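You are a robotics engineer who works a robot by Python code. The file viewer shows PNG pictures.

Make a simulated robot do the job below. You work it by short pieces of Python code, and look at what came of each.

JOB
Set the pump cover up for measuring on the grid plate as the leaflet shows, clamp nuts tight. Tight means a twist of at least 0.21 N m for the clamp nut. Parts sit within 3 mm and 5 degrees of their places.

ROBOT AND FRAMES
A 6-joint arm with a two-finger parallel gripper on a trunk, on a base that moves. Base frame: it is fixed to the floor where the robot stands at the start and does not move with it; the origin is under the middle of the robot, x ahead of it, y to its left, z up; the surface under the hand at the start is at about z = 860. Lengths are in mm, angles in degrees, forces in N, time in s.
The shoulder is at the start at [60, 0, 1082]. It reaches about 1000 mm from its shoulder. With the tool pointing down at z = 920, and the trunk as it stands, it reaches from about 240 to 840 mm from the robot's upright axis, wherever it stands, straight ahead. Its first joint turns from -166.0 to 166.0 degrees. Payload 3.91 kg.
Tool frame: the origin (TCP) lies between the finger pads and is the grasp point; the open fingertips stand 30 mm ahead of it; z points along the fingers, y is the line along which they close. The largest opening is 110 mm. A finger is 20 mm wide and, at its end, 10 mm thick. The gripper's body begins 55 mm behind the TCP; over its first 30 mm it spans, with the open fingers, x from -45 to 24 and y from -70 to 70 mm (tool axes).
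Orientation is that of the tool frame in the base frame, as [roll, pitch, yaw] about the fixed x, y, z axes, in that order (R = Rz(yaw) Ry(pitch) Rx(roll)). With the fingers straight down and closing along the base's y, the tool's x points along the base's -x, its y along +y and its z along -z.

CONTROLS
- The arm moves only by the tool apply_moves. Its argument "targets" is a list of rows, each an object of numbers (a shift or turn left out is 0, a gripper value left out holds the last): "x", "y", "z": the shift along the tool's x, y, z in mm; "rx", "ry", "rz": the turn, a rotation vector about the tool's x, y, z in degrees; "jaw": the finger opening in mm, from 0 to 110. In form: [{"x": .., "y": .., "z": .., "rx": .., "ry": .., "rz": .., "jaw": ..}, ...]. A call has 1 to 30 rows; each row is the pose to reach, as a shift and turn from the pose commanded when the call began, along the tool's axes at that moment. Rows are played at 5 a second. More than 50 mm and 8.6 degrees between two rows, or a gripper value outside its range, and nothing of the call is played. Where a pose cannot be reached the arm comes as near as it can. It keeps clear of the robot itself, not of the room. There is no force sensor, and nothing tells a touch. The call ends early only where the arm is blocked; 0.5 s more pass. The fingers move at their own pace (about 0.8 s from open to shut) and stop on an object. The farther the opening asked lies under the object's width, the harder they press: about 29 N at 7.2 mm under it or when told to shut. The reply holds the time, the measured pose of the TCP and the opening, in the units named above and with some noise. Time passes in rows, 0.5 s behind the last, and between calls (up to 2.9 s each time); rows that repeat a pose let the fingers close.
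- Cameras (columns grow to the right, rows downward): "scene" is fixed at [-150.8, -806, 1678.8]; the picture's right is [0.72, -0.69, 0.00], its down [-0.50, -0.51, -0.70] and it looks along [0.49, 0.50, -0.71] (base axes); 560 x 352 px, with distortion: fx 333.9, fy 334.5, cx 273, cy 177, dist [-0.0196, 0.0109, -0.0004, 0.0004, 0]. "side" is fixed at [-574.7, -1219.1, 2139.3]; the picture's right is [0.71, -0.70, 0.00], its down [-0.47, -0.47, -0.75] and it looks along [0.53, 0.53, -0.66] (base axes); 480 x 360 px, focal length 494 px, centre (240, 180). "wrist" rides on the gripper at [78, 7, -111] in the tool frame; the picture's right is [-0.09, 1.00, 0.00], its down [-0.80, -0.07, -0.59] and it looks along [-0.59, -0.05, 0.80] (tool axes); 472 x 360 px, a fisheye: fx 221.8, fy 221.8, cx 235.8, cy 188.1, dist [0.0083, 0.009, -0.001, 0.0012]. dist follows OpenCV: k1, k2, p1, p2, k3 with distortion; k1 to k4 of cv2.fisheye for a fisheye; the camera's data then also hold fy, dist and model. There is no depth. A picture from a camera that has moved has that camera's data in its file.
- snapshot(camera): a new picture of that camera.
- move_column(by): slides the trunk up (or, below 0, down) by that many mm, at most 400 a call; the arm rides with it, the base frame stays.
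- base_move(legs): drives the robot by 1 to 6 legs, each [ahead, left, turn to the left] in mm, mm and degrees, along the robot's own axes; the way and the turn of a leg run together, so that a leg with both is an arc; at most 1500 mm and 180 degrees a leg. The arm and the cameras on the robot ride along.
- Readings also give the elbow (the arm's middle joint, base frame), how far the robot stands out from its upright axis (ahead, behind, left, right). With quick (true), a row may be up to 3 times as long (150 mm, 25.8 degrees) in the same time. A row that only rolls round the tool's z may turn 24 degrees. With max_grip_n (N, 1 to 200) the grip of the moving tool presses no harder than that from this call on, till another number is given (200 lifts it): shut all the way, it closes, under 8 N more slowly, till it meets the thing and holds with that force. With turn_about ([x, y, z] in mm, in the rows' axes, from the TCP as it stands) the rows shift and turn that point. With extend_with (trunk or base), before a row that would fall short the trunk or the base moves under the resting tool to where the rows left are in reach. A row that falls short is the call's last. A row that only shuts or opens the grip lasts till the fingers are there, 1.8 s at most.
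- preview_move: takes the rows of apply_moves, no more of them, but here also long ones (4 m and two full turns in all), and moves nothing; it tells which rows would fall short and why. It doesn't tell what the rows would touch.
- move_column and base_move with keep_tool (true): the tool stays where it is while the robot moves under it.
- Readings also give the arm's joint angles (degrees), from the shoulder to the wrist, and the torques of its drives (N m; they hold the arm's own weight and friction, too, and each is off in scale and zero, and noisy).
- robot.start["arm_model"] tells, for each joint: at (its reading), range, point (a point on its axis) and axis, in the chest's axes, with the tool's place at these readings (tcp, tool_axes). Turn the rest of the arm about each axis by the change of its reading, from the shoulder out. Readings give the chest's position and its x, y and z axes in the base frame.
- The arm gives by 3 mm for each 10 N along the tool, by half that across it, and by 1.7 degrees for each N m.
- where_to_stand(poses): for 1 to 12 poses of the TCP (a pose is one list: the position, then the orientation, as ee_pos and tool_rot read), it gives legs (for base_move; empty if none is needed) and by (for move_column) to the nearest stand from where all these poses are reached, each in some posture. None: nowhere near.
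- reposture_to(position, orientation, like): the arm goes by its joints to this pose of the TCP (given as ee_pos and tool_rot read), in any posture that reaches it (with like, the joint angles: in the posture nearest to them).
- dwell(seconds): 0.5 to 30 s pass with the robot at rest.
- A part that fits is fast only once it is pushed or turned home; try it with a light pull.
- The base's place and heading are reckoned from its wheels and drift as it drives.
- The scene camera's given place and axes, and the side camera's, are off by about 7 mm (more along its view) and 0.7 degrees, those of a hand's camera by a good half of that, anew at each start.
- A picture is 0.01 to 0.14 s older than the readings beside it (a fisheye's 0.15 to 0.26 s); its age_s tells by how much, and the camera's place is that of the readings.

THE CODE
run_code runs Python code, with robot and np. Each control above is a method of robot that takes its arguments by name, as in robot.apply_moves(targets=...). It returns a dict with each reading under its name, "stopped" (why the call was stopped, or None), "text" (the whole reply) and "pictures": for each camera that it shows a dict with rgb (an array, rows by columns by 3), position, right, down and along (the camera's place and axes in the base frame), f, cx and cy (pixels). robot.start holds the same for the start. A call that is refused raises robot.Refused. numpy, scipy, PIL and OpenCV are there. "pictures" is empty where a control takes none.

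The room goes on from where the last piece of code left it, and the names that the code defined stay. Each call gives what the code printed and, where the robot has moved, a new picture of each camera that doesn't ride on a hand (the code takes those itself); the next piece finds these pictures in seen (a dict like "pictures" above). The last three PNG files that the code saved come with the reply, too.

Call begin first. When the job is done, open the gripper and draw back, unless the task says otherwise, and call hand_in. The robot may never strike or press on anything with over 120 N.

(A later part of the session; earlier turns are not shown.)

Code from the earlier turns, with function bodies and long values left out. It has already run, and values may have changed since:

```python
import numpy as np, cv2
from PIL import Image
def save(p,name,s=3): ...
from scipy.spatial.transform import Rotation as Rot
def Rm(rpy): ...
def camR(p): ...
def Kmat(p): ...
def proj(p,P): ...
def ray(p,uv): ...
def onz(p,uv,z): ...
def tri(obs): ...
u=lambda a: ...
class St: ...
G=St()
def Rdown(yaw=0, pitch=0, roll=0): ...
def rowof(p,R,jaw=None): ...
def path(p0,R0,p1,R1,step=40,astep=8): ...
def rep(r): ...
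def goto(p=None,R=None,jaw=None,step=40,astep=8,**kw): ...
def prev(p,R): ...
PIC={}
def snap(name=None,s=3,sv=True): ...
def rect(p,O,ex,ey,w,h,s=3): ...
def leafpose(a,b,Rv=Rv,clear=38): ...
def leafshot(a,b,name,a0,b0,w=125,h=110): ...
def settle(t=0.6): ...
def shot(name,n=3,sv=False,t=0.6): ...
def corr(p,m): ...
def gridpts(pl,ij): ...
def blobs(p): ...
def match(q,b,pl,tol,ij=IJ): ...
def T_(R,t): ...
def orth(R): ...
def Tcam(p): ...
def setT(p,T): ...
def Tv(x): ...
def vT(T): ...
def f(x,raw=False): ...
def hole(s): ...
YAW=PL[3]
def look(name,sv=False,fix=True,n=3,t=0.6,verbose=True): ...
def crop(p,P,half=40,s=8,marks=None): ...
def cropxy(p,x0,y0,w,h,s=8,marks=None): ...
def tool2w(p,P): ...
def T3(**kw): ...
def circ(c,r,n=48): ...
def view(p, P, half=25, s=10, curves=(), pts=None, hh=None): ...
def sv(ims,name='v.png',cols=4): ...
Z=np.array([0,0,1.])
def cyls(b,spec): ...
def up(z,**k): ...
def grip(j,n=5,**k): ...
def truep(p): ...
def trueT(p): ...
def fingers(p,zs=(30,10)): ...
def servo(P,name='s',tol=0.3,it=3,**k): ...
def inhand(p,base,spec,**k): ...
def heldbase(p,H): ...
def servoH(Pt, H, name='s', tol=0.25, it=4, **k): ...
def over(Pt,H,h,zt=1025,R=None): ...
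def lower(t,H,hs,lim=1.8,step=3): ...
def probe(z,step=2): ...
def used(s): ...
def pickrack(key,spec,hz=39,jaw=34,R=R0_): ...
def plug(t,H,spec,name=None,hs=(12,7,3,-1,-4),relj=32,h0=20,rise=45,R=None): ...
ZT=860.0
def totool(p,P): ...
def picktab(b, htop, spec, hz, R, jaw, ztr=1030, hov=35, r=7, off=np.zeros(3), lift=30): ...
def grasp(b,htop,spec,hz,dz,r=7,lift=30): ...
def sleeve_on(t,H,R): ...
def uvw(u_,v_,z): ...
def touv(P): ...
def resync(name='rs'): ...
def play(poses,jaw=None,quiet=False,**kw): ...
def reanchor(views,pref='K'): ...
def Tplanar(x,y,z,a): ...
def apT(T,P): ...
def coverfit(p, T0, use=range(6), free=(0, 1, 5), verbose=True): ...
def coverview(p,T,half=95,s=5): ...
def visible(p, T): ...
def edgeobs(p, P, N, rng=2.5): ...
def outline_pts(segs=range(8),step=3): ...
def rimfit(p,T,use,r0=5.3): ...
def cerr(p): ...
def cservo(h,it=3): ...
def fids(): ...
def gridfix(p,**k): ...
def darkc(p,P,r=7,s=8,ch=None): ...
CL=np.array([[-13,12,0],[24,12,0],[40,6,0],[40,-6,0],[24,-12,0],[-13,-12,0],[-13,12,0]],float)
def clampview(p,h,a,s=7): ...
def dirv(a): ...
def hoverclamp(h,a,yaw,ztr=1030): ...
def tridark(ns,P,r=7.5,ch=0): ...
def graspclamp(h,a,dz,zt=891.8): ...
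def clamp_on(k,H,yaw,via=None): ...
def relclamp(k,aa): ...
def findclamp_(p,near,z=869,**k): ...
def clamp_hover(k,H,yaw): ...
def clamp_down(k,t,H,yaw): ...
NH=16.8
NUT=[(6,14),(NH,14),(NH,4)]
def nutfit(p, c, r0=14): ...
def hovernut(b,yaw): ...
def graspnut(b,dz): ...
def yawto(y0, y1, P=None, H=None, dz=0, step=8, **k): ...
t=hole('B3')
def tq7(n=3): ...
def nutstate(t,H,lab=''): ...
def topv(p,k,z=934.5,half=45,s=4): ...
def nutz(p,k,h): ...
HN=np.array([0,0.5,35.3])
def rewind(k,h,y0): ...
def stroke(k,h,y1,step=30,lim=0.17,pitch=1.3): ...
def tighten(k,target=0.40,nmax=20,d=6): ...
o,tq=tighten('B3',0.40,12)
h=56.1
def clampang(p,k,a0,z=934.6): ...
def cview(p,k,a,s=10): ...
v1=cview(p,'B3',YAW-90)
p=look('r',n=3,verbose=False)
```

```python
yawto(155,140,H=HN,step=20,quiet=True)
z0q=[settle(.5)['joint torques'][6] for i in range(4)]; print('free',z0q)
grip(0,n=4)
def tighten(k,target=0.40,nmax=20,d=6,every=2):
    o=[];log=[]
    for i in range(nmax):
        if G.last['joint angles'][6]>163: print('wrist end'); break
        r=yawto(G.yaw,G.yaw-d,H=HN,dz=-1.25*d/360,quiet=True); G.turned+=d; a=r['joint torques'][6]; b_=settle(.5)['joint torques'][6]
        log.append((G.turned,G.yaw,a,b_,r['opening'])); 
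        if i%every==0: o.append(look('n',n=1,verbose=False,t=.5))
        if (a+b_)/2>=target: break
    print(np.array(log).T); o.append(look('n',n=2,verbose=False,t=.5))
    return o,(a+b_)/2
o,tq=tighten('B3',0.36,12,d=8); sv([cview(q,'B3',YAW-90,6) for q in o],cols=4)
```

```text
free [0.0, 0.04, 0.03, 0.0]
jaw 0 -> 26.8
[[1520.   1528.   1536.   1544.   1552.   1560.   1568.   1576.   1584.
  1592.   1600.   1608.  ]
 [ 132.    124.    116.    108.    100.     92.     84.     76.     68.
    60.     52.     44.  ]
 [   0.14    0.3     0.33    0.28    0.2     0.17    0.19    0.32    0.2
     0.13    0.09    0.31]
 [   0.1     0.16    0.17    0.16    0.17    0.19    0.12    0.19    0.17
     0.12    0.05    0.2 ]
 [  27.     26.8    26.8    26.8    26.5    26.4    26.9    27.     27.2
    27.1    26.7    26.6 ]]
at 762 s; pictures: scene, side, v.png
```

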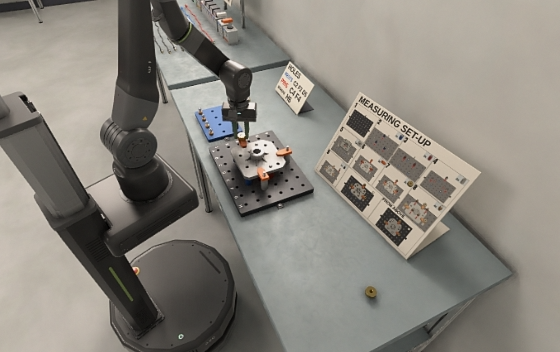

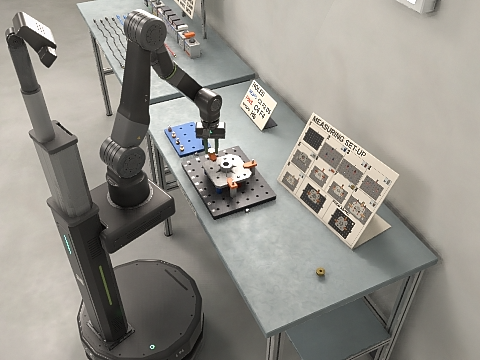

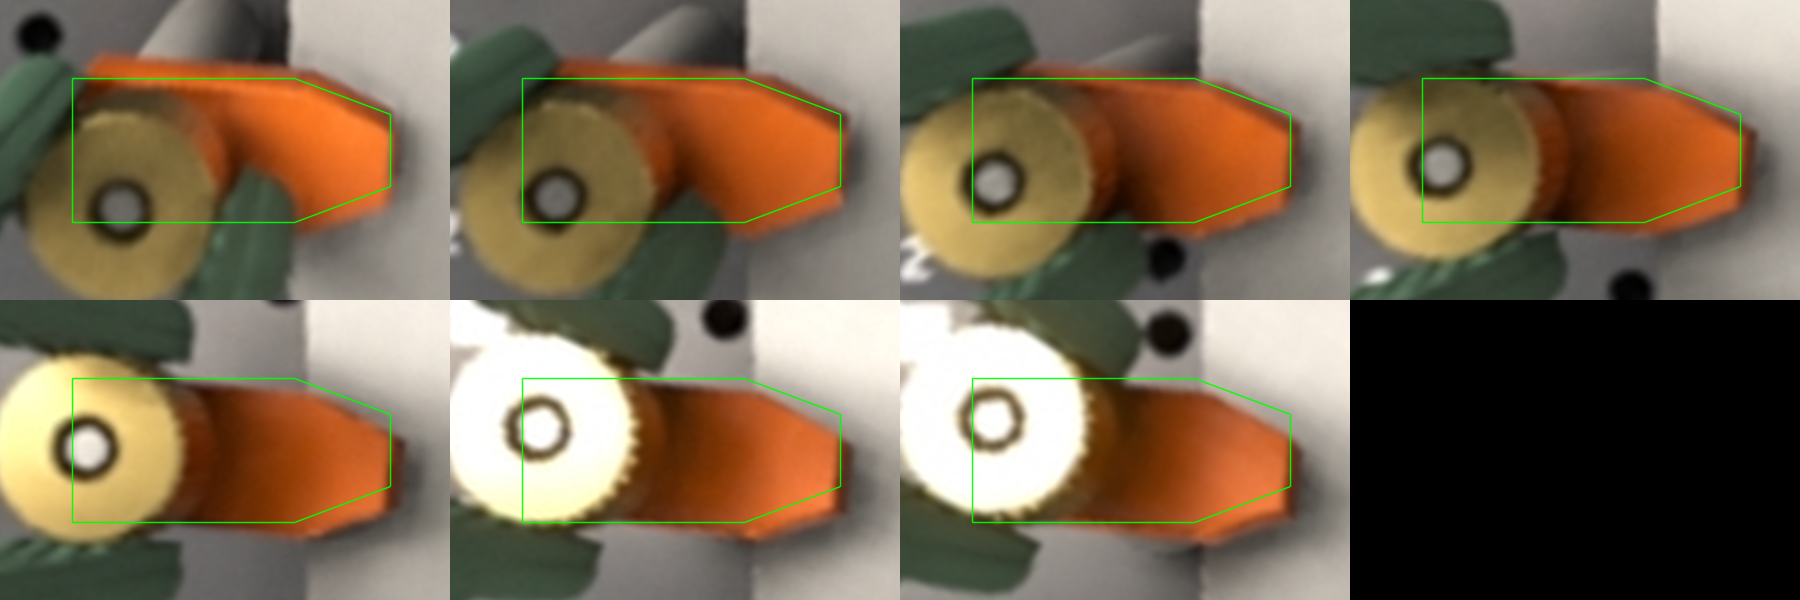

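```python
h=55.9
def clampang(p,k,a0):
    # heading from the two flanks and tapers of the nose, camera roughly on the clamp's axis
    c=hole(k); a=a0; dy=0
    for it in range(3):
        T=Tplanar(c[0],c[1],934.6,a); P=[];N=[]
        for sgn in (1,-1):
            for s in np.arange(27,38.1,1): P.append([s,sgn*(12-(s-24)*6/16),0]); N.append([0,sgn,0])
        P=np.array(P,float);N=np.array(N,float)
        sw=np.arange(-5,5.01,.1); Q=apT(T,(P[:,None]+sw[None,:,None]*N[:,None]).reshape(-1,3))
        uv=proj(p,Q).reshape(len(P),len(sw),2).astype(np.float32); im=cv2.remap(p['rgb'].astype(np.float32),uv[...,0],uv[...,1],cv2.INTER_CUBIC)
        f=(im[...,0]-im[...,2])/(im[...,0]+im[...,2]); f=(f-f[:,-8:].mean(1,keepdims=True))/(f[:,:8].mean(1,keepdims=True)-f[:,-8:].mean(1,keepdims=True))
        off=np.clip(f,0,1).sum(1)*.1-5; n=len(P)//2
        a+=np.degrees(np.median((off[:n]-off[n:])/2/P[:n,0]))
    return a-a0
p,hz=rewind('B3',h,YAW+90); print('clamp',clampang(p,'B3',YAW-90),'before',clampang(PIC['a'],'B3',YAW-90))
v1=cview(p,'B3',YAW-90)
yawto(G.yaw,155,H=HN,step=20,quiet=True); p=look('r',n=3,verbose=False); print(nutz(p,'B3',h))
sv([v1,cview(p,'B3',YAW-90)],cols=2)
```

```text
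jaw 40 -> 39.6
open: nut h 55.34 [-0.07  0.02] tool [ 0.06  0.32 54.29] n 8 tq7 0.08
clamp -6.112283038083021 before -0.18690155473269954
(np.float64(56.30722668470846), array([-0.14, -0.33]))
at 768 s; pictures: scene, side, v.png
```

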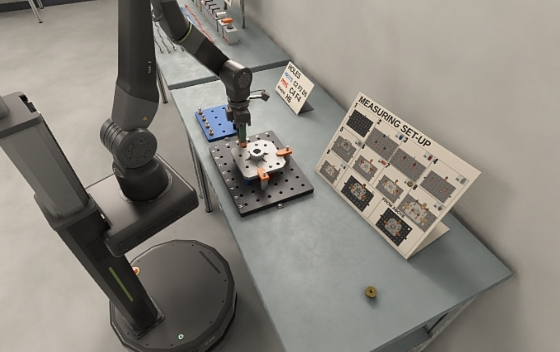

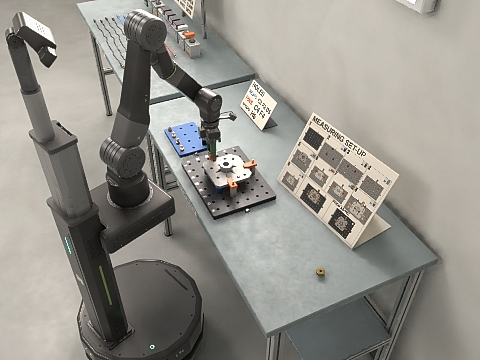

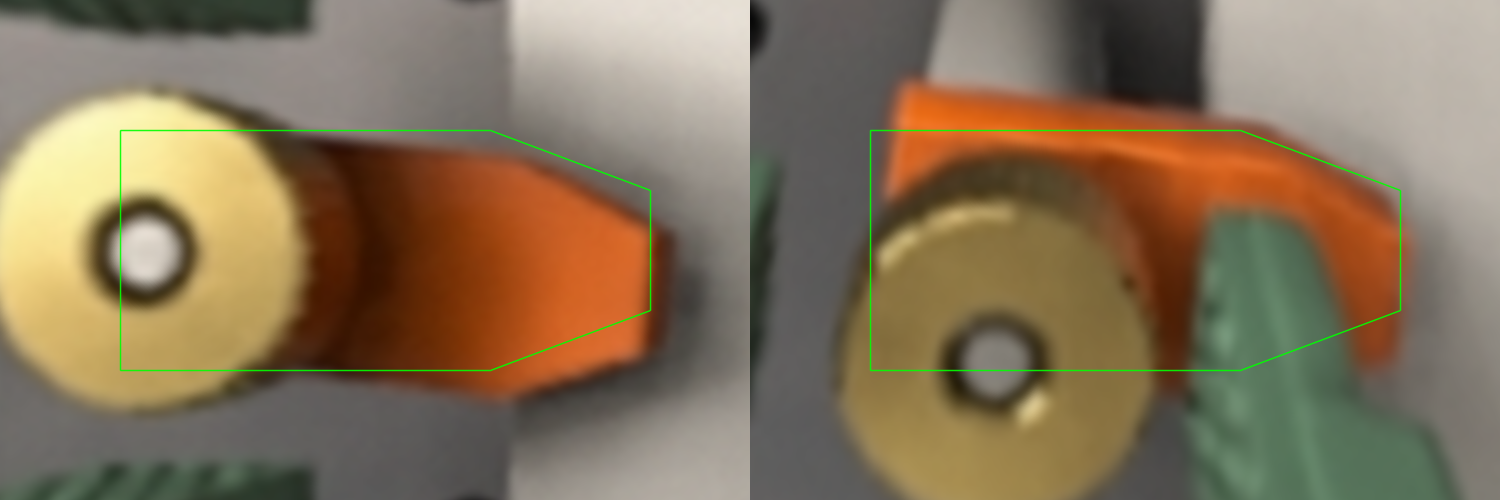

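```python
yawto(G.yaw,66,H=HN,step=20,quiet=True); grip(0,n=4)
def unwrap(p,k,h,fixed='tool'):
    c,r,n=nutfit(p,hole(k)+Z*(h+NH)); T=trueT(p)
    a0=np.arctan2(T[1,0],T[0,0]) if fixed=='tool' else 0
    a=a0+np.radians(np.arange(-90,90,0.2)); rr=np.arange(10.5,17,0.1)
    P=c+rr[:,None,None]*np.stack([np.cos(a),np.sin(a),0*a],-1)[None]
    uv=proj(p,P.reshape(-1,3)).reshape(len(rr),len(a),2).astype(np.float32)
    return cv2.remap(p['rgb'],uv[...,0],uv[...,1],cv2.INTER_LANCZOS4)
rows=[];log=[]
for i in range(12):
    if i: r=yawto(G.yaw,G.yaw-2,H=HN,quiet=True); G.turned+=2
    else: r=G.last
    a=r['joint torques'][6]; p=look('n',n=3,verbose=False,t=.5); rows.append(unwrap(p,'B3',56)); log.append((G.yaw,a,G.last['joint torques'][6],G.last['opening'],p.get('aerr',[0,0,0])[2]))
print(np.array(log).T); Image.fromarray(cv2.resize(np.vstack(rows),None,fx=1.6,fy=1.6)).save('v.png')
```

```text
jaw 0 -> 27.0
[[66.   64.   62.   60.   58.   56.   54.   52.   50.   48.   46.   44.  ]
 [-0.02  0.3   0.25  0.25  0.21  0.14  0.16  0.19  0.24  0.15  0.18  0.24]
 [ 0.    0.19  0.2   0.22  0.19  0.13  0.19  0.12  0.12  0.19  0.21  0.26]
 [27.   27.   26.9  27.3  27.3  27.   27.   27.   26.9  26.9  26.8  26.8 ]
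 [ 0.02  0.56  0.46  0.34  0.55  0.21  0.49  0.44  0.36  0.54  0.38  0.63]]
at 782 s; pictures: scene, side, v.png
```

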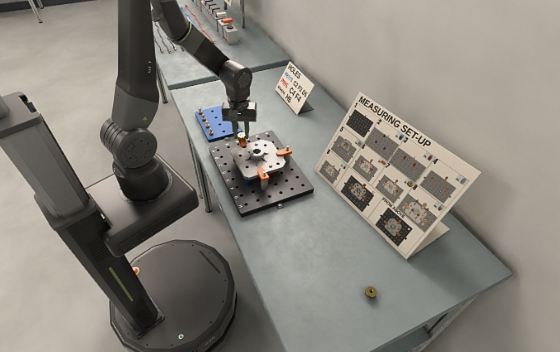

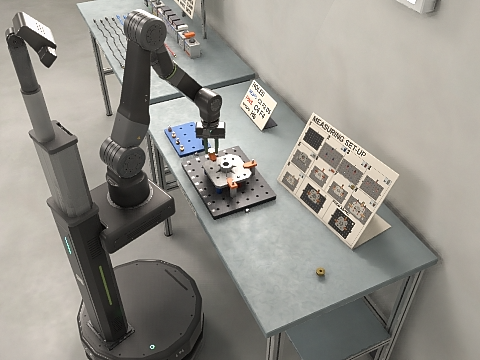

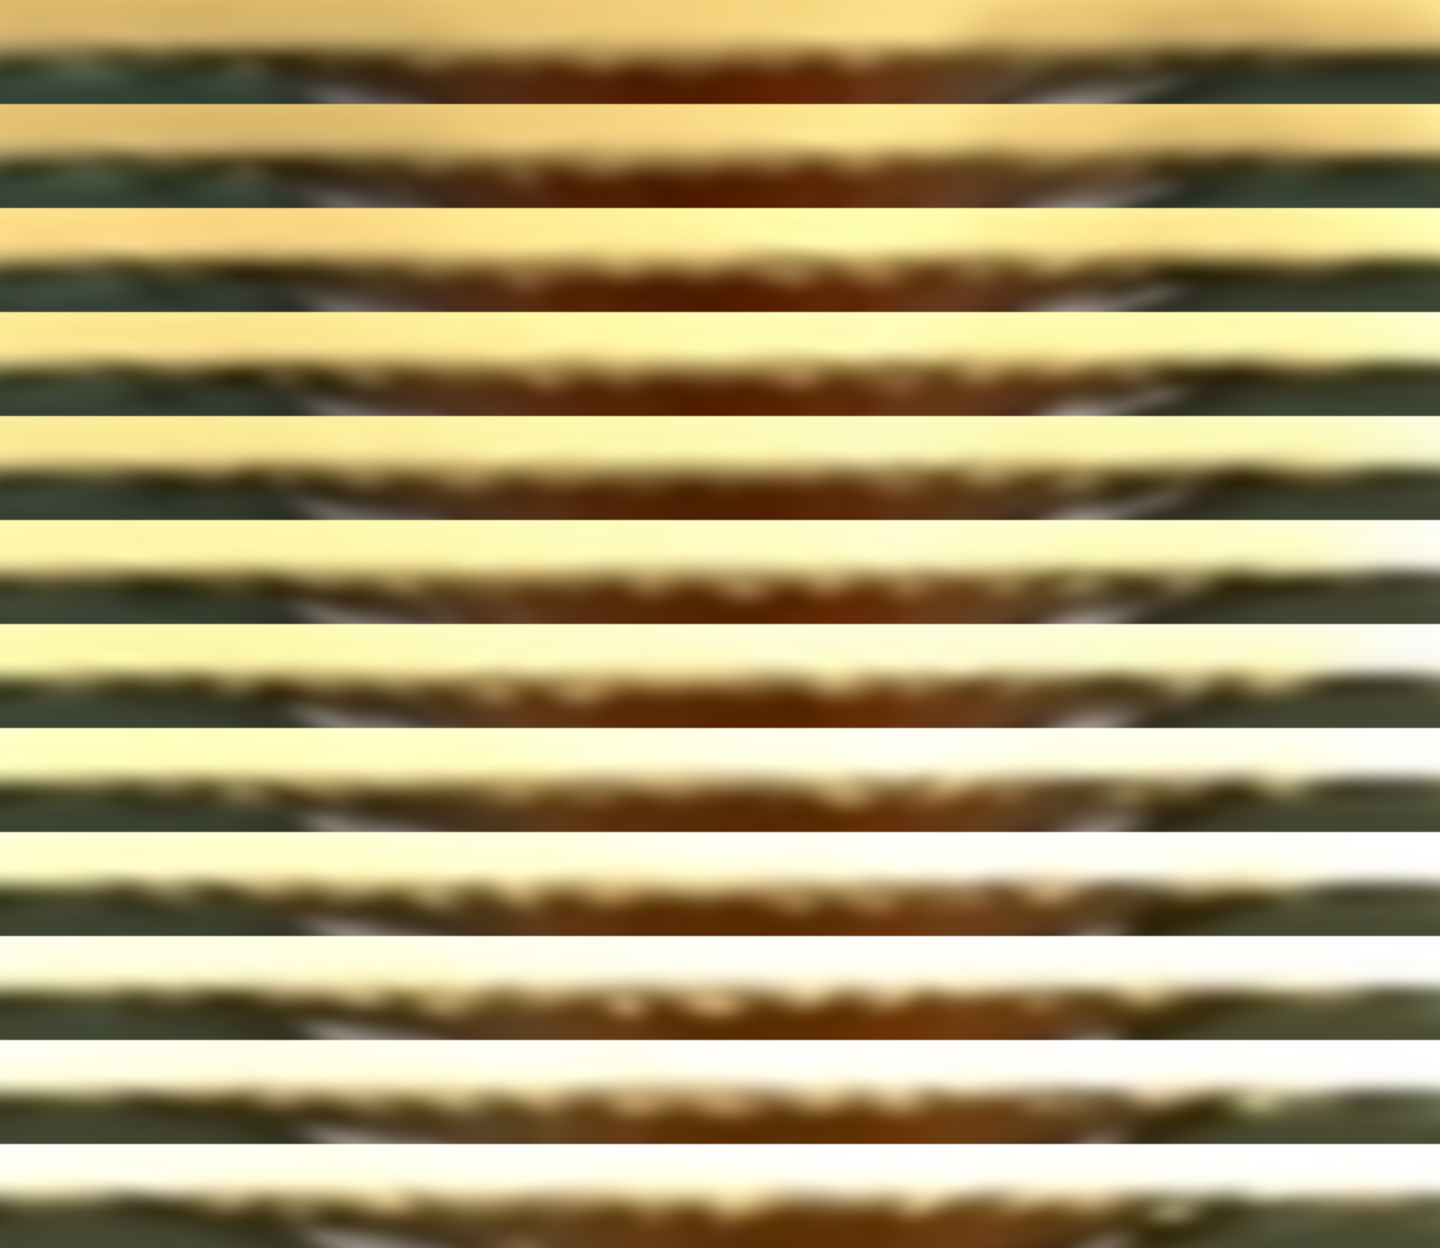

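```python
p,hz=rewind('B3',56.0,-60); grip(0,n=4)
log=[]
for i in range(40):
    d=4 if i<25 else 6
    r=yawto(G.yaw,G.yaw+d,H=HN,dz=1.25*d/360,quiet=True); a=r['joint torques'][6]; b_=settle(.5)['joint torques'][6]
    log.append((G.yaw+60,a,b_,r['opening']))
L=np.array(log); print(L.T)
p=look('n',verbose=False); sv([cview(p,'B3',YAW-90)])
```

```text
jaw 40 -> 40.6
open: nut h 56.55 [-0.18 -0.11] tool [ 0.11  1.11 54.37] n 16 tq7 0.0
jaw 0 -> 26.8
[[  4.     8.    12.    16.    20.    24.    28.    32.    36.    40.
   44.    48.    52.    56.    60.    64.    68.    72.    76.    80.
   84.    88.    92.    96.   100.   106.   112.   118.   124.   130.
  136.   142.   148.   154.   160.   166.   172.   178.   184.   190.  ]
 [ -0.22  -0.11  -0.14  -0.12  -0.27  -0.09  -0.18  -0.26  -0.19  -0.18
   -0.16  -0.17  -0.17  -0.19  -0.02  -0.16  -0.17  -0.13  -0.18  -0.12
   -0.14  -0.13  -0.1   -0.02  -0.13  -0.1   -0.12  -0.08  -0.13  -0.12
   -0.09   0.03  -0.09  -0.07  -0.01  -0.05  -0.04  -0.07   0.02   0.  ]
 [ -0.09  -0.09  -0.06  -0.11  -0.11  -0.11  -0.03  -0.01  -0.07  -0.1
   -0.07  -0.12  -0.09  -0.06   0.03   0.04  -0.09  -0.02   0.    -0.05
   -0.05   0.06   0.05   0.03   0.05  -0.01  -0.01  -0.05  -0.03   0.08
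   -0.05  -0.05  -0.08  -0.04   0.01  -0.04  -0.01  -0.02  -0.07   0.06]
 [ 26.8   26.6   26.5   26.5   27.    26.9   26.9   26.9   26.9   26.9
   26.9   26.9   26.9   26.9   26.9   26.9   26.9   26.9   26.9   26.9
   26.9   26.9   26.9   26.9   26.9   26.9   26.9   26.9   26.9   26.9
   26.9   26.9   26.9   26.9   26.9   26.9   26.9   27.    26.9   26.9 ]]
at 829 s; pictures: scene, side, v.png
```

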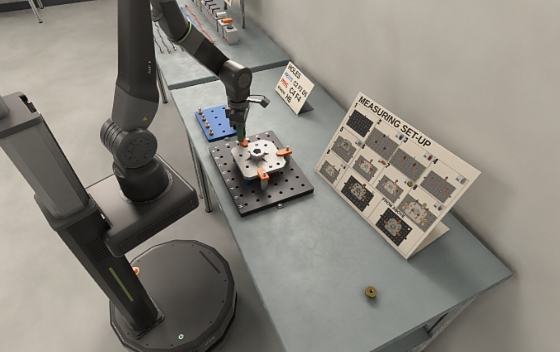

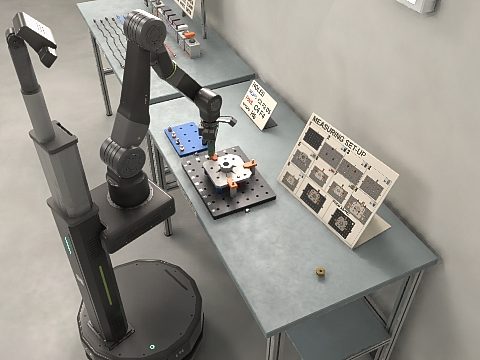

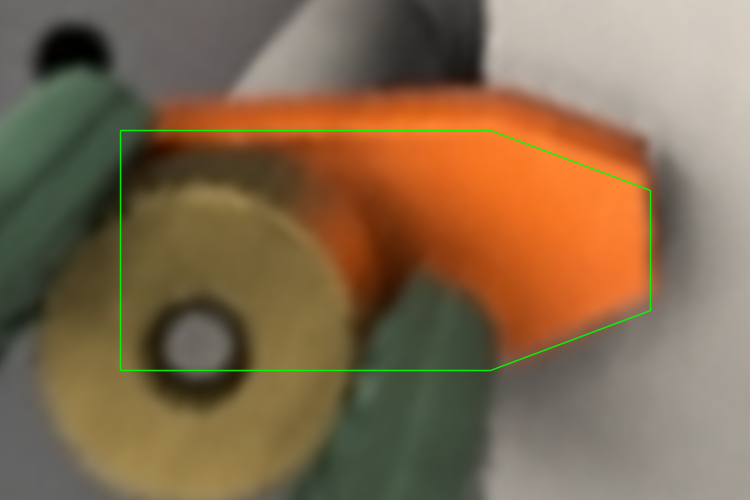

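```python
def rewind(k,h,y0,verbose=True):
    t=hole(k); grip(40,n=3)
    yawto(G.yaw,y0,H=HN,step=20,quiet=True)
    for i in range(2):
        p=look('r',n=2,verbose=False); e=heldbase(p,HN)-t-np.array([0,0,h-0.5])
        if p['ng']<5 or np.abs(e).max()<0.5 or i==1: break
        goto(G.p-e*0.8,quiet=True)
    hz,res=nutz(p,k,h)
    if verbose: print('open: nut h %.2f'%hz,res,'tool',heldbase(p,HN)-t,'n',p['ng'],'terr',p.get('terr'),'tq7',G.last['joint torques'][6])
    return p,hz
p,hz=rewind('B3',56.7,YAW+90); print('clamp',clampang(p,'B3',YAW-90)); print(G.last['text'])
sv([cview(p,'B3',YAW-90)])
```

```text
jaw 40 -> 39.9
open: nut h 55.29 [ 0.11 -0.04] tool [-0.37  0.23 56.28] n 8 terr [-0.02  1.32 -2.11] tq7 0.06
clamp 2.4677523938764807
clock: 832.9
ee_pos: [406.0, -65.1, 972.4]
tool_rot: [-179.7, -0.2, -108.8]
opening: 39.9
joint angles: [-0.1, 27.5, 0.0, 113.2, -0.4, 39.1, -70.7]
joint torques: [-0.18, -13.67, -0.13, -4.7, -0.65, -0.01, 0.06]
elbow: [214.5, 0.7, 1487.5]
trunk travel left (down, up): [-497.0, 43.0]
robot x, y, heading: [-1.7, 3.6, -0.1]
stands out: [466.0, 280.0, 280.0, 280.0]
chest position: [-0.4, -0.9, 1082.8]
chest axes: [[1.0, 0.0, -0.0007], [0.0, 1.0, 0.0001], [0.0007, -0.0001, 1.0]]
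at 833 s; pictures: scene, side, v.png
```

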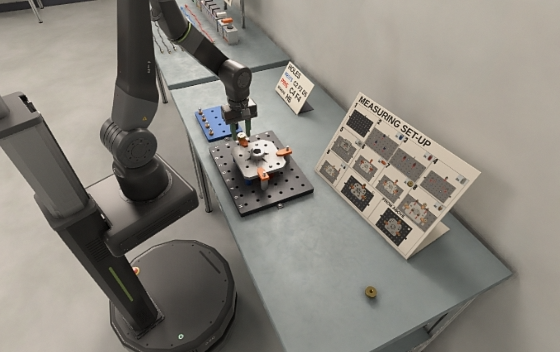

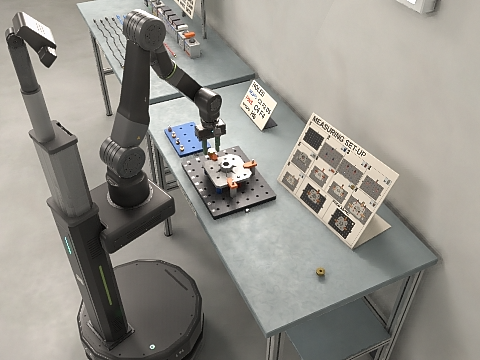

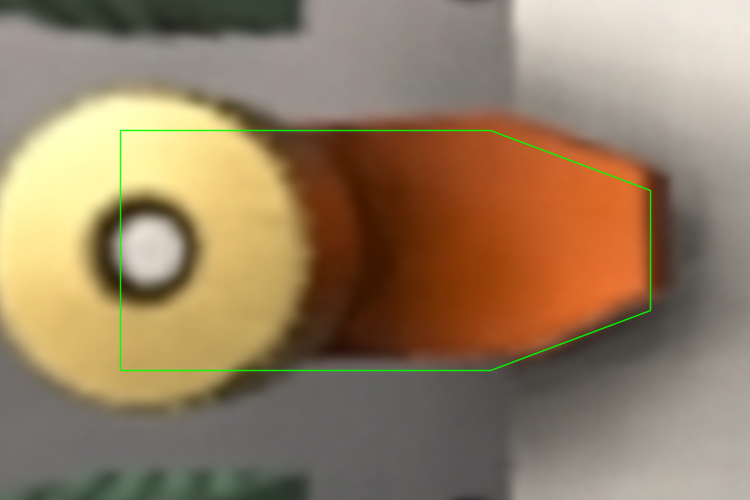

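```python
G.p=G.p+np.array([0,1.0,-1.8])
def tight2(chunks,step=8,pitch=1.25):
    log=[];s=0
    for d in chunks:
        r=yawto(G.yaw,G.yaw-d,H=HN,dz=-pitch*d/360,step=step,quiet=True); s+=d
        ae=Rot.from_matrix(Rm(r['tool_rot'])@G.R.T).as_rotvec(degrees=True)[2]
        log.append((s,r['joint torques'][6],r['opening'],ae))
    print(np.array(log).T)
p,hz=rewind('B3',56.7,130); grip(0,n=4); print(G.last['joint torques'][6])
tight2([72,48,32,32,32,24,24])
p,hz=rewind('B3',56.0,YAW+90); print('clamp',clampang(p,'B3',YAW-90)); sv([cview(p,'B3',YAW-90)])
```

```text
jaw 40 -> 39.9
open: nut h 56.26 [-0.28 -0.24] tool [-0.35  0.17 56.06] n 14 terr [-0.3   1.16 -0.34] tq7 0.02
jaw 0 -> 26.7
0.04
[[ 72.   120.   152.   184.   216.   240.   264.  ]
 [  0.14   0.24   0.32   0.29   0.29   0.38   0.33]
 [ 26.7   26.6   26.5   26.6   26.7   26.8   27.  ]
 [  0.1    0.2    0.3    0.     0.4    0.4    0.5 ]]
jaw 40 -> 40.9
open: nut h 55.06 [-0.13  0.04] tool [-0.33 -0.11 55.07] n 8 terr [-0.24  0.72 -0.42] tq7 0.06
clamp -1.3959139034203218
at 851 s; pictures: scene, side, v.png
```

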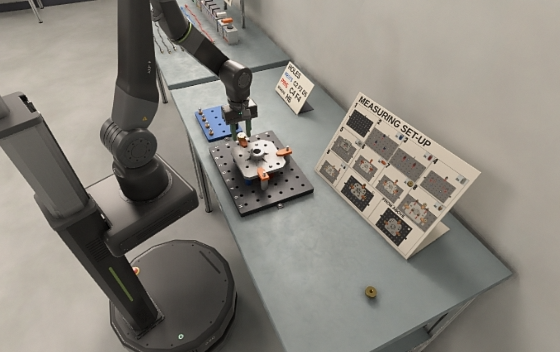

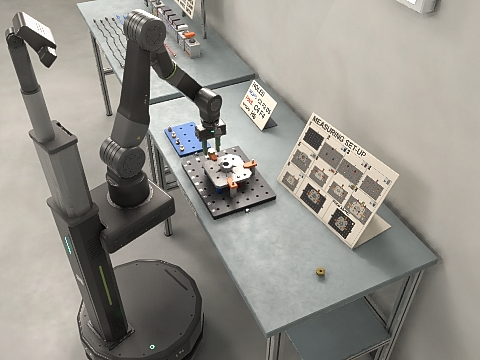

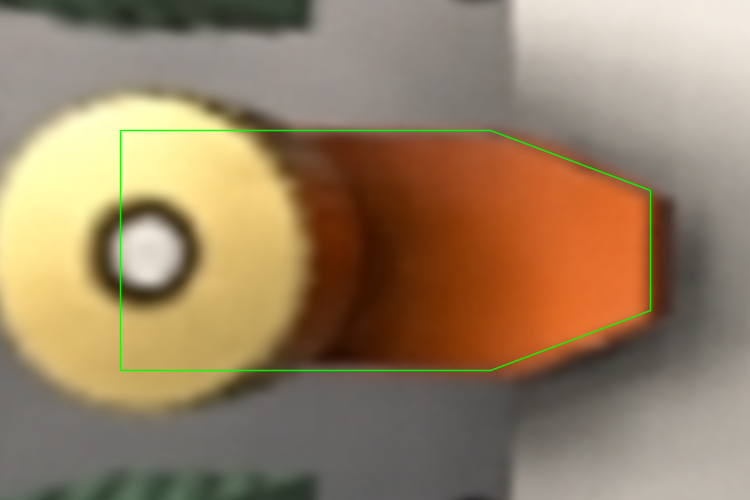

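```python
up(G.p[2]+30,step=8,quiet=True); up(1030,quiet=True)
def preset(k,yaw,off=3.6):
    Hh=np.array([-6.,0.55,32.2]); t=hole(k)+Z*46.5
    over(t,Hh,35,zt=1030,R=Rdown(yaw)); goto(jaw=40,quiet=True); p=servoH(t+Z*35,Hh,tol=.5,it=2)
    a0=clampang(p,k,yaw+180); print('clamp before',a0); dz=heldbase(p,Hh)[2]-(G.p+G.R@Hh)[2]
    G.yaw=yaw; yawto(yaw,yaw+a0,H=Hh,quiet=True)
    goto(G.p+Z*(t[2]-dz-(G.p+G.R@Hh)[2]),step=8,quiet=True); grip(30,n=3); grip(0,n=4)
    yawto(G.yaw,yaw+off,H=Hh,step=2,quiet=True); grip(40,n=4); up(G.p[2]+40,step=8,quiet=True)
    p=look('a'); print('clamp after',clampang(p,k,yaw+180)); return cview(p,k,yaw+180,8)
goto([450,-170,1030],Rdown(YAW),quiet=True)
v1=preset('E6',YAW); v2=preset('G3',YAW-90); sv([v1,v2])
```

```text
grid n 13 rms 0.12 tcp err [-1.21  0.83  0.  ] ang [-0.04  0.07  0.2 ]
grid n 13 rms 0.12 tcp err [-0.79  0.92  0.15] ang [-0.04  0.08  0.2 ]
left [-0.42 -0.09 -0.15]
clamp before 1.767499785771946
jaw 30 -> 29.9
jaw 0 -> 23.4
jaw 40 -> 40.1
grid n 12 rms 0.08 tcp err [-0.33  0.63  0.15] ang [-0.19  0.06 -0.19]
clamp after 4.451063183887385
grid n 8 rms 0.10 tcp err [-1.35  0.93  0.79] ang [ 0.34 -0.15  0.12]
grid n 8 rms 0.11 tcp err [-1.24  0.53  0.48] ang [ 0.39 -0.1   0.14]
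left [-0.09  0.37 -0.43]
clamp before 0.4323389468896295
jaw 30 -> 30.4
jaw 0 -> 23.1
jaw 40 -> 40.1
grid n 8 rms 0.07 tcp err [-1.26  0.42  0.11] ang [ 0.12 -0.26  0.09]
clamp after 2.7301066130068676
at 884 s; pictures: scene, side, v.png
```

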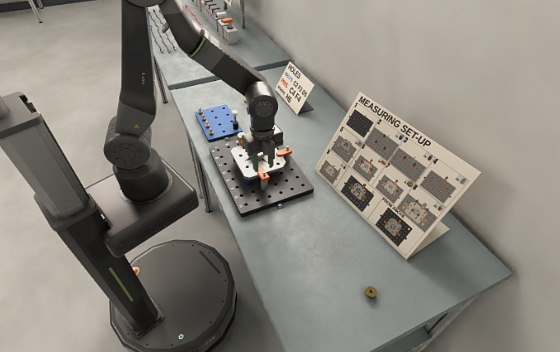

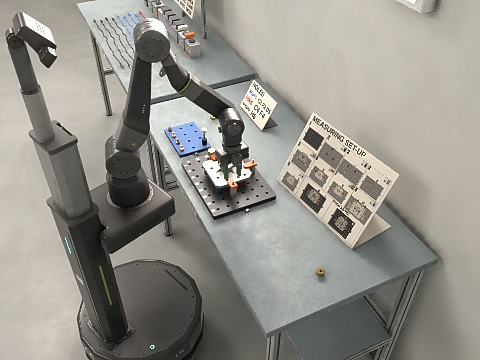

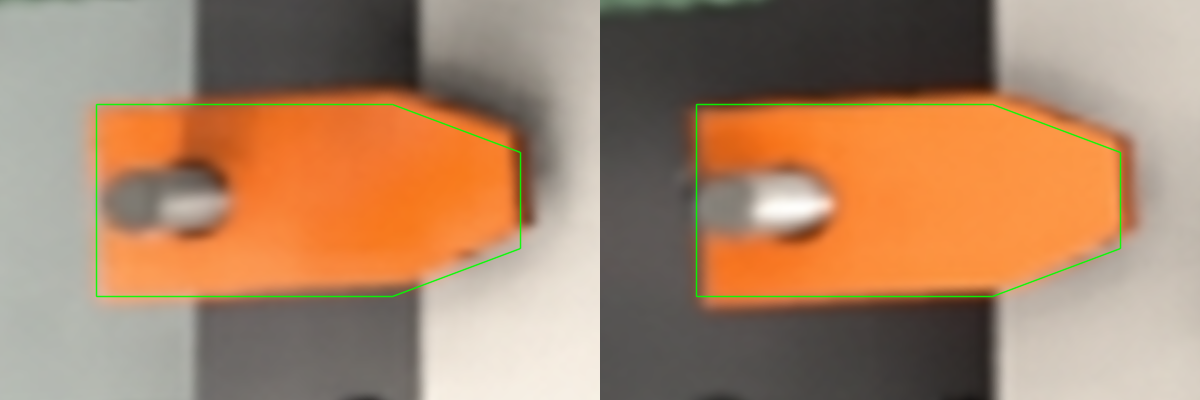

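```python
G.p=G.p+np.array([-0.8,0.6,0.2])
up(1030,quiet=True); goto([320,-450,1030],Rdown(-70),quiet=True); goto([301,-702,1020],quiet=True)
p=look('m2'); c=darkc(p,[301.5,-702,ZT+NH],9,ch=0); print(c,nutfit(p,c))
b,dz,v=hovernut(c-Z*NH,-70); sv([v]); print(G.last['ee_pos'],G.p)
```

```text
no fix 0
[ 301.92 -701.52  876.8 ] (array([ 302.04, -702.12,  876.8 ]), np.float64(14.1327930294972), np.int64(45))
no fix 0
nut [ 301.73 -701.24  876.8 ] [ 301.89 -701.75  876.8 ] 14.040907792299956 47
[299.3, -700.0, 922.9] [ 301.29 -701.68  922.  ]
at 894 s; pictures: scene, side, v.png
```

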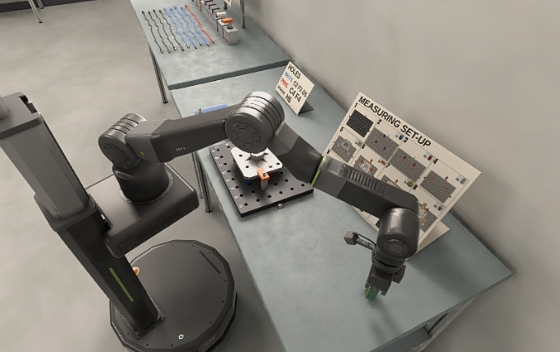

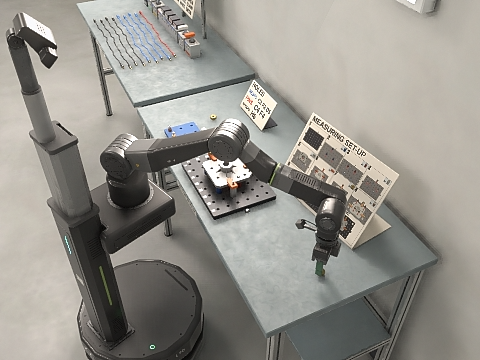

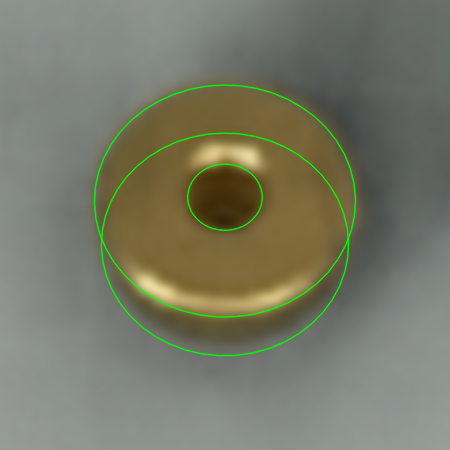

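```python
H,vs=graspnut(b,dz); H[1]=0.45
def nut_on(k,H,ycur,y0,via):
    t=hole(k); up(1040,quiet=True); goto(via,quiet=True); yawto(ycur,y0,step=15,quiet=True)
    over(t,H,80,zt=1020); p=servoH(t+Z*80,H,tol=.3); print(G.last['joint angles'])
    bw=heldbase(p,H); c2,r,n=nutfit(p,bw+Z*NH); print('rim',totool(p,c2-Z*NH))
    o=lower(t,H,[74,71,68,65,63,61,59],step=2,lim=1.6)
    return t,o[-1],[view(p,heldbase(p,H)+Z*8,25,9,cyls(heldbase(p,H),NUT)) for p in (o[0],o[-1])]
t,p,v2=nut_on('G3',H,-70,125,[345,-290,1040]); sv(vs+v2)
```

```text
jaw 34 -> 34.1
jaw 0 -> 26.7
no fix 0
hole in tool [ 0.55  0.57 35.  ] rim [ 0.1   0.26 35.  ] 13.907523680090868 29
no fix 0
lifted rim [-0.4   0.45 35.  ] 13.34873847345038 30
grid n 14 rms 0.07 tcp err [1.58 1.17 0.47] ang [-0.14  0.06 -0.12]
grid n 14 rms 0.07 tcp err [1.79 1.28 0.05] ang [-0.19 -0.04 -0.1 ]
left [-0.27 -0.09 -0.05]
[32.3, 26.9, 0.0, 107.7, 0.0, 45.2, -157.0]
rim [ 0.16  0.47 35.  ]
h 74.0 base [-0.1  -0.27 74.36] n 14 ang [-0.19 -0.01 -0.11] tq [-14.71  -5.67  -0.74  -0.05   0.01] open 26.7
h 71.0 base [-0.01 -0.56 71.4 ] n 13 ang [-0.15  0.02 -0.11] tq [-14.75  -5.14  -0.68   0.12   0.03] open 26.7
h 68.0 base [-0.25 -0.77 68.23] n 13 ang [-0.18 -0.03 -0.1 ] tq [-15.26  -5.26  -0.72   0.1    0.01] open 26.7
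h 65.0 base [-0.25 -0.77 65.21] n 13 ang [-0.18 -0.04 -0.11] tq [-14.88  -5.07  -0.76   0.08   0.03] open 26.7
h 63.0 base [ 0.16 -0.27 63.31] n 12 ang [-0.28 -0.12 -0.12] tq [-15.2   -5.14  -0.6    0.1    0.03] open 26.7
h 61.0 base [ 0.2  -0.58 62.64] n 12 ang [-0.34 -0.22 -0.1 ] tq [-13.64  -3.08  -0.29   0.52   0.  ] open 26.7
resisting
at 920 s; pictures: scene, side, v.png
```

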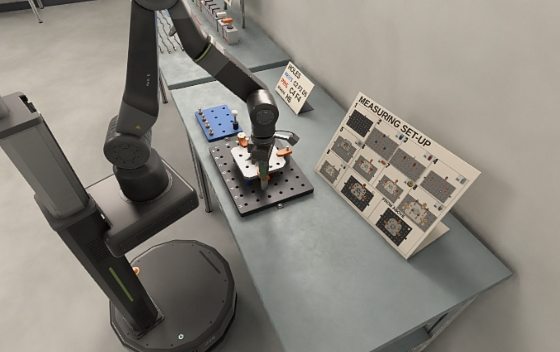

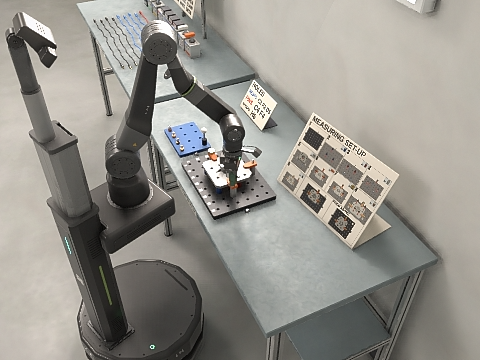

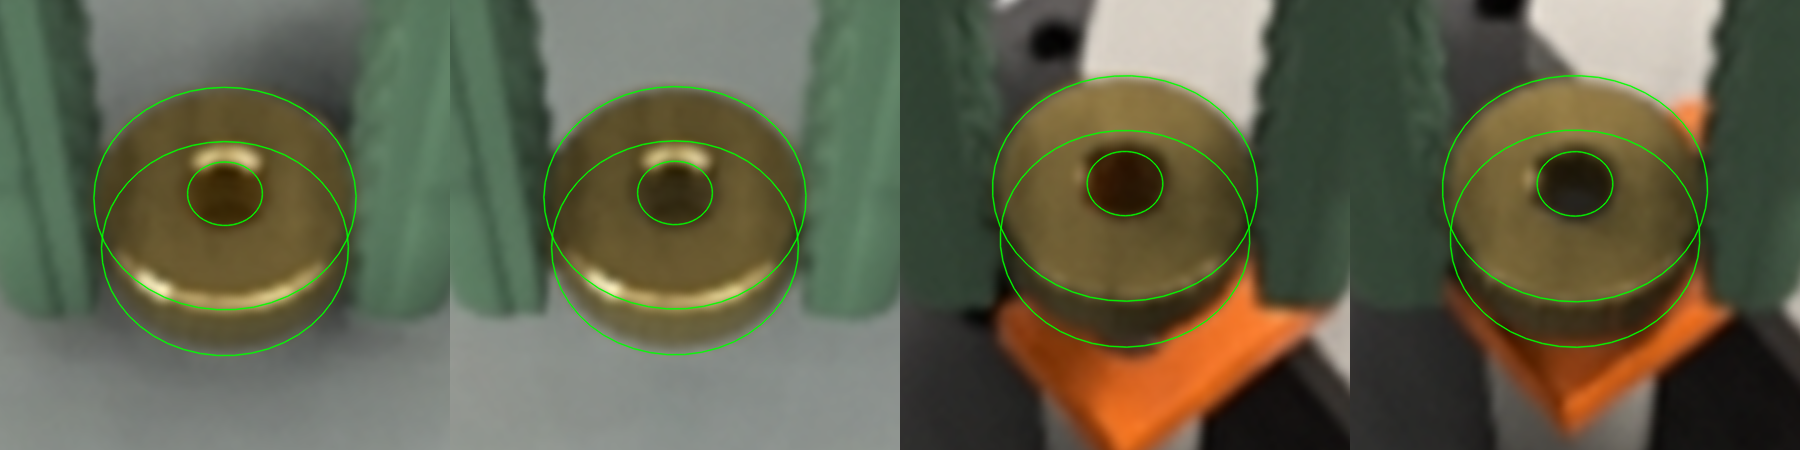

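```python
def firststroke(k,H,y1):
    t=hole(k); p,e,cmd=nutstate(t,H); e0=e[2]; s=0
    goto(G.p-Z*0.5,quiet=True)
    while G.yaw>y1+1:
        d=min(63,G.yaw-y1); yawto(G.yaw,G.yaw-d,H=H,dz=-1.25*d/360,step=7,quiet=True); s+=d
        p,e,cmd=nutstate(t,H)
        if G.last['joint torques'][6]>0.2: print('high torque'); break
    G.turned=s; goto(G.p+Z*2,quiet=True); return e[2]
h=firststroke('G3',H,-190)
p,hz=rewind('G3',h,125); sv([cview(p,'G3',YAW+90)])
```

```text
yaw 125 nut [ 0.21 -0.58 62.67] cmd [-1.55 -1.08 60.95] n 12 aerr [-0.34 -0.24 -0.14] q7 -157.0 tq [-13.52  -3.07  -0.34   0.51   0.01] open 26.7
 yaw 62 nut [-0.25 -0.4  61.97] cmd [-1.55 -1.08 60.23] n 15 aerr [ 0.01 -0.15  0.  ] q7 -94.5 tq [-12.13  -4.05  -0.42   0.04   0.04] open 26.6
 yaw -1 nut [-0.38 -0.11 61.69] cmd [-1.55 -1.08 60.01] n 15 aerr [-0.02 -0.17  0.18] q7 -31.5 tq [-12.59  -3.92  -0.42   0.05   0.  ] open 26.6
 yaw -64 nut [-0.02 -0.04 61.84] cmd [-1.55 -1.08 59.79] n 7 aerr [-0.08 -0.16  0.07] q7 31.8 tq [-13.09  -2.96  -0.74   0.57   0.04] open 26.6
 yaw -127 nut [ 0.2  -0.37 61.28] cmd [-1.55 -1.08 59.58] n 6 aerr [-0.04 -0.23  0.27] q7 94.5 tq [-13.06  -2.79  -0.69   0.59   0.01] open 26.6
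 yaw -190 nut [ 0.43 -0.43 61.41] cmd [-1.55 -1.08 59.36] n 12 aerr [-0.27 -0.24  0.22] q7 157.7 tq [-13.13  -3.44  -0.17   0.6    0.  ] open 26.6
jaw 40 -> 39.8
open: nut h 59.89 [-0.06 -0.05] tool [-0.51  0.01 61.04] n 12 terr [0.77 1.31 0.09] tq7 0.03
at 940 s; pictures: scene, side, v.png
```

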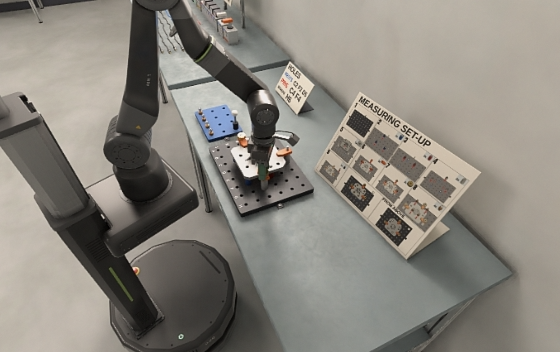

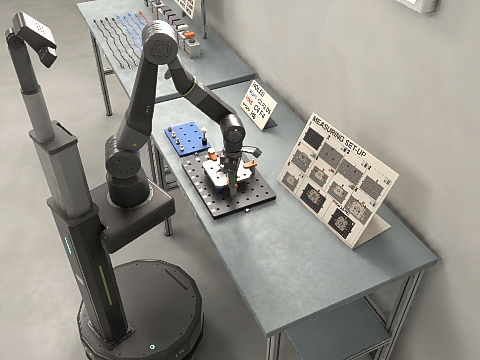

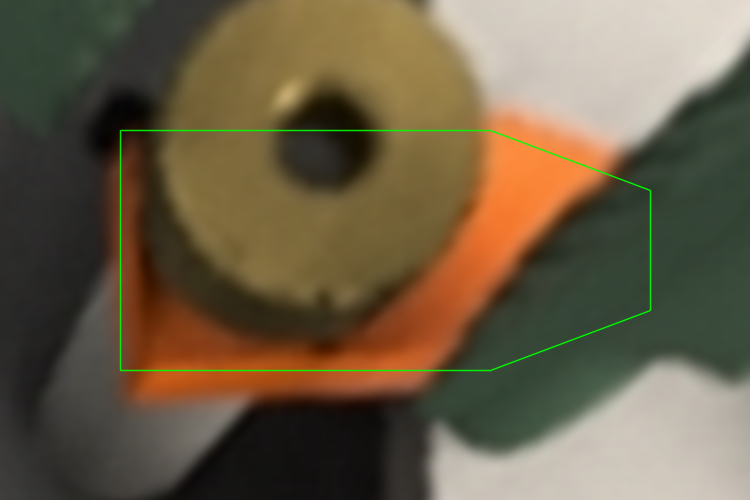

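```python
def rundown(k,h,y0,y1,total=1350):
    while G.turned<total:
        p,hz=rewind(k,h,y0)
        h,hit=stroke(k,h,max(y1,y0-(total-G.turned)),step=45,lim=0.12,pitch=1.25)
        if hit: break
    return h
h=rundown('G3',60.2,125,-190)
p,hz=rewind('G3',h,YAW-90); print('clamp',clampang(p,'G3',YAW+90)); sv([cview(p,'G3',YAW+90)])
```

```text
jaw 40 -> 39.8
open: nut h 59.90 [-0.14 -0.11] tool [ 0.77  0.01 59.45] n 12 terr [ 1.64  1.31 -0.42] tq7 0.04
jaw 0 -> 26.8
stroke to -190 turned 630 h~59.11 tq [-0.02, 0.05, 0.01, 0.01, 0.05, 0.01, 0.02] open 26.8
jaw 40 -> 40.0
open: nut h 59.03 [-0.03 -0.02] tool [ 0.05 -0.94 57.96] n 12 terr [ 1.18  0.88 -0.88] tq7 0.06
jaw 0 -> 26.8
stroke to -190 turned 945 h~58.01 tq [0.06, 0.05, 0.06, 0.03, 0.04, 0.06, 0.06] open 26.7
jaw 40 -> 40.7
open: nut h 57.77 [-0.16 -0.11] tool [-0.1   0.28 56.86] n 11 terr [ 1.11  1.21 -0.98] tq7 0.03
jaw 0 -> 26.8
stroke to -190 turned 1260 h~56.92 tq [0.07, 0.03, 0.01, 0.03, 0.02, 0.02, 0.04] open 26.8
jaw 40 -> 39.6
open: nut h 56.72 [-0.19 -0.14] tool [ 0.28  0.46 56.68] n 11 terr [ 1.57  1.37 -0.75] tq7 0.02
jaw 0 -> 26.6
stroke to 35 turned 1350 h~56.61 tq [-0.04, 0.08] open 26.6
jaw 40 -> 40.5
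open: nut h 58.30 [-0.39  0.15] tool [-1.14 -0.25 56.59] n 8 terr [-0.95  0.13 -0.18] tq7 0.05
clamp 2.9830540029837493
at 1008 s; pictures: scene, side, v.png
```

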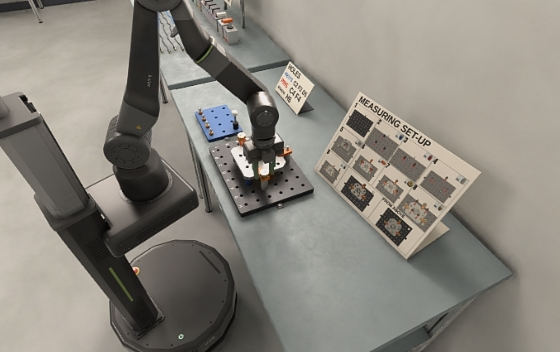

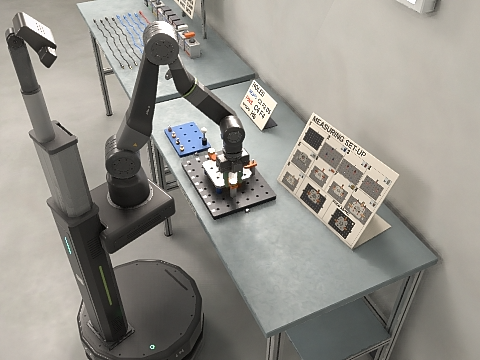

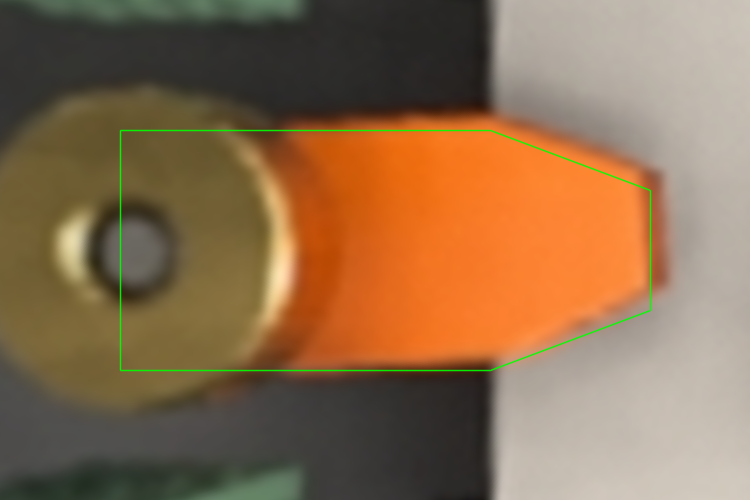

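```python
p,hz=rewind('G3',56.6,115); grip(0,n=4); print(G.last['joint torques'][6])
tight2([72,48,32,32,32,24,24])
p,hz=rewind('G3',56.0,YAW-90); print('clamp',clampang(p,'G3',YAW+90)); sv([cview(p,'G3',YAW+90)])
```

```text
jaw 40 -> 40.5
open: nut h 56.27 [-0.21 -0.11] tool [ 0.04  0.04 56.06] n 14 terr [ 0.4   0.71 -0.7 ] tq7 0.08
jaw 0 -> 26.6
0.07
[[ 72.   120.   152.   184.   216.   240.   264.  ]
 [  0.14   0.16   0.14   0.31   0.19   0.23   0.22]
 [ 26.6   26.6   26.6   26.8   27.1   26.6   27.2 ]
 [  0.2    0.2    0.4    0.5    0.3    0.2    0.3 ]]
jaw 40 -> 39.9
open: nut h 57.53 [-0.32  0.08] tool [-0.26  0.16 55.29] n 8 terr [-0.37  0.46 -1.38] tq7 0.03
clamp -0.30710491084579417
at 1027 s; pictures: scene, side, v.png
```

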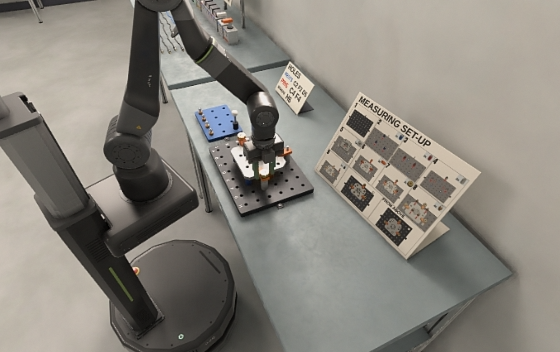

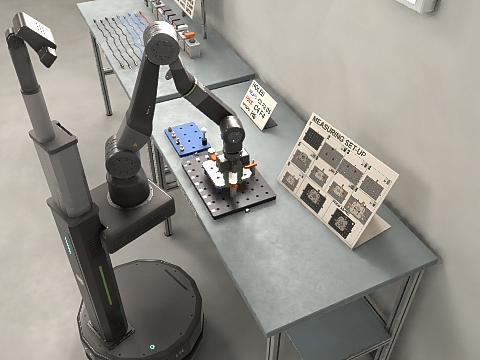

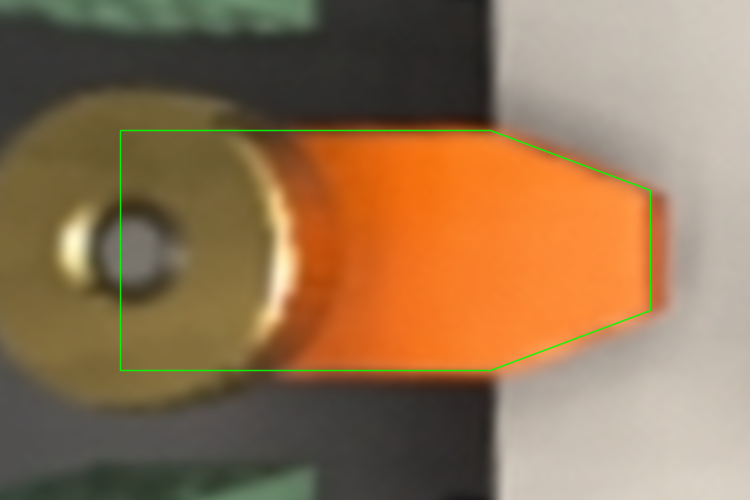

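```python
for y in (90,20):
    p,hz=rewind('G3',56.0,y); grip(0,n=4); print('rest',G.last['joint torques'][6])
    tight2([4,8,16,16,16])
p,hz=rewind('G3',56.0,YAW-90); print('clamp',clampang(p,'G3',YAW+90)); sv([cview(p,'G3',YAW+90)])
```

```text
jaw 40 -> 39.9
open: nut h 55.81 [-0.09  0.  ] tool [ 0.31  0.1  54.83] n 11 terr [ 1.26  0.05 -1.88] tq7 0.03
jaw 0 -> 26.5
rest 0.06
[[ 4.   12.   28.   44.   60.  ]
 [ 0.34  0.21  0.27  0.27  0.24]
 [26.6  27.1  26.6  26.6  27.2 ]
 [ 0.5   0.3   0.4   0.3   0.3 ]]
jaw 40 -> 40.1
open: nut h 56.07 [ 0.06 -0.16] tool [ 0.4  -0.05 55.08] n 14 terr [ 1.29 -0.02 -1.42] tq7 -0.04
jaw 0 -> 26.8
rest 0.07
[[ 4.   12.   28.   44.   60.  ]
 [ 0.3   0.28  0.3   0.1   0.22]
 [26.8  26.8  26.9  27.   26.9 ]
 [ 0.2   0.3   0.2   0.2   0.3 ]]
jaw 40 -> 39.5
open: nut h 57.64 [-0.18  0.12] tool [-0.16 -0.08 55.86] n 8 terr [-0.1  -0.12 -0.85] tq7 0.02
clamp -1.915318832618354
at 1048 s; pictures: scene, side, v.png
```

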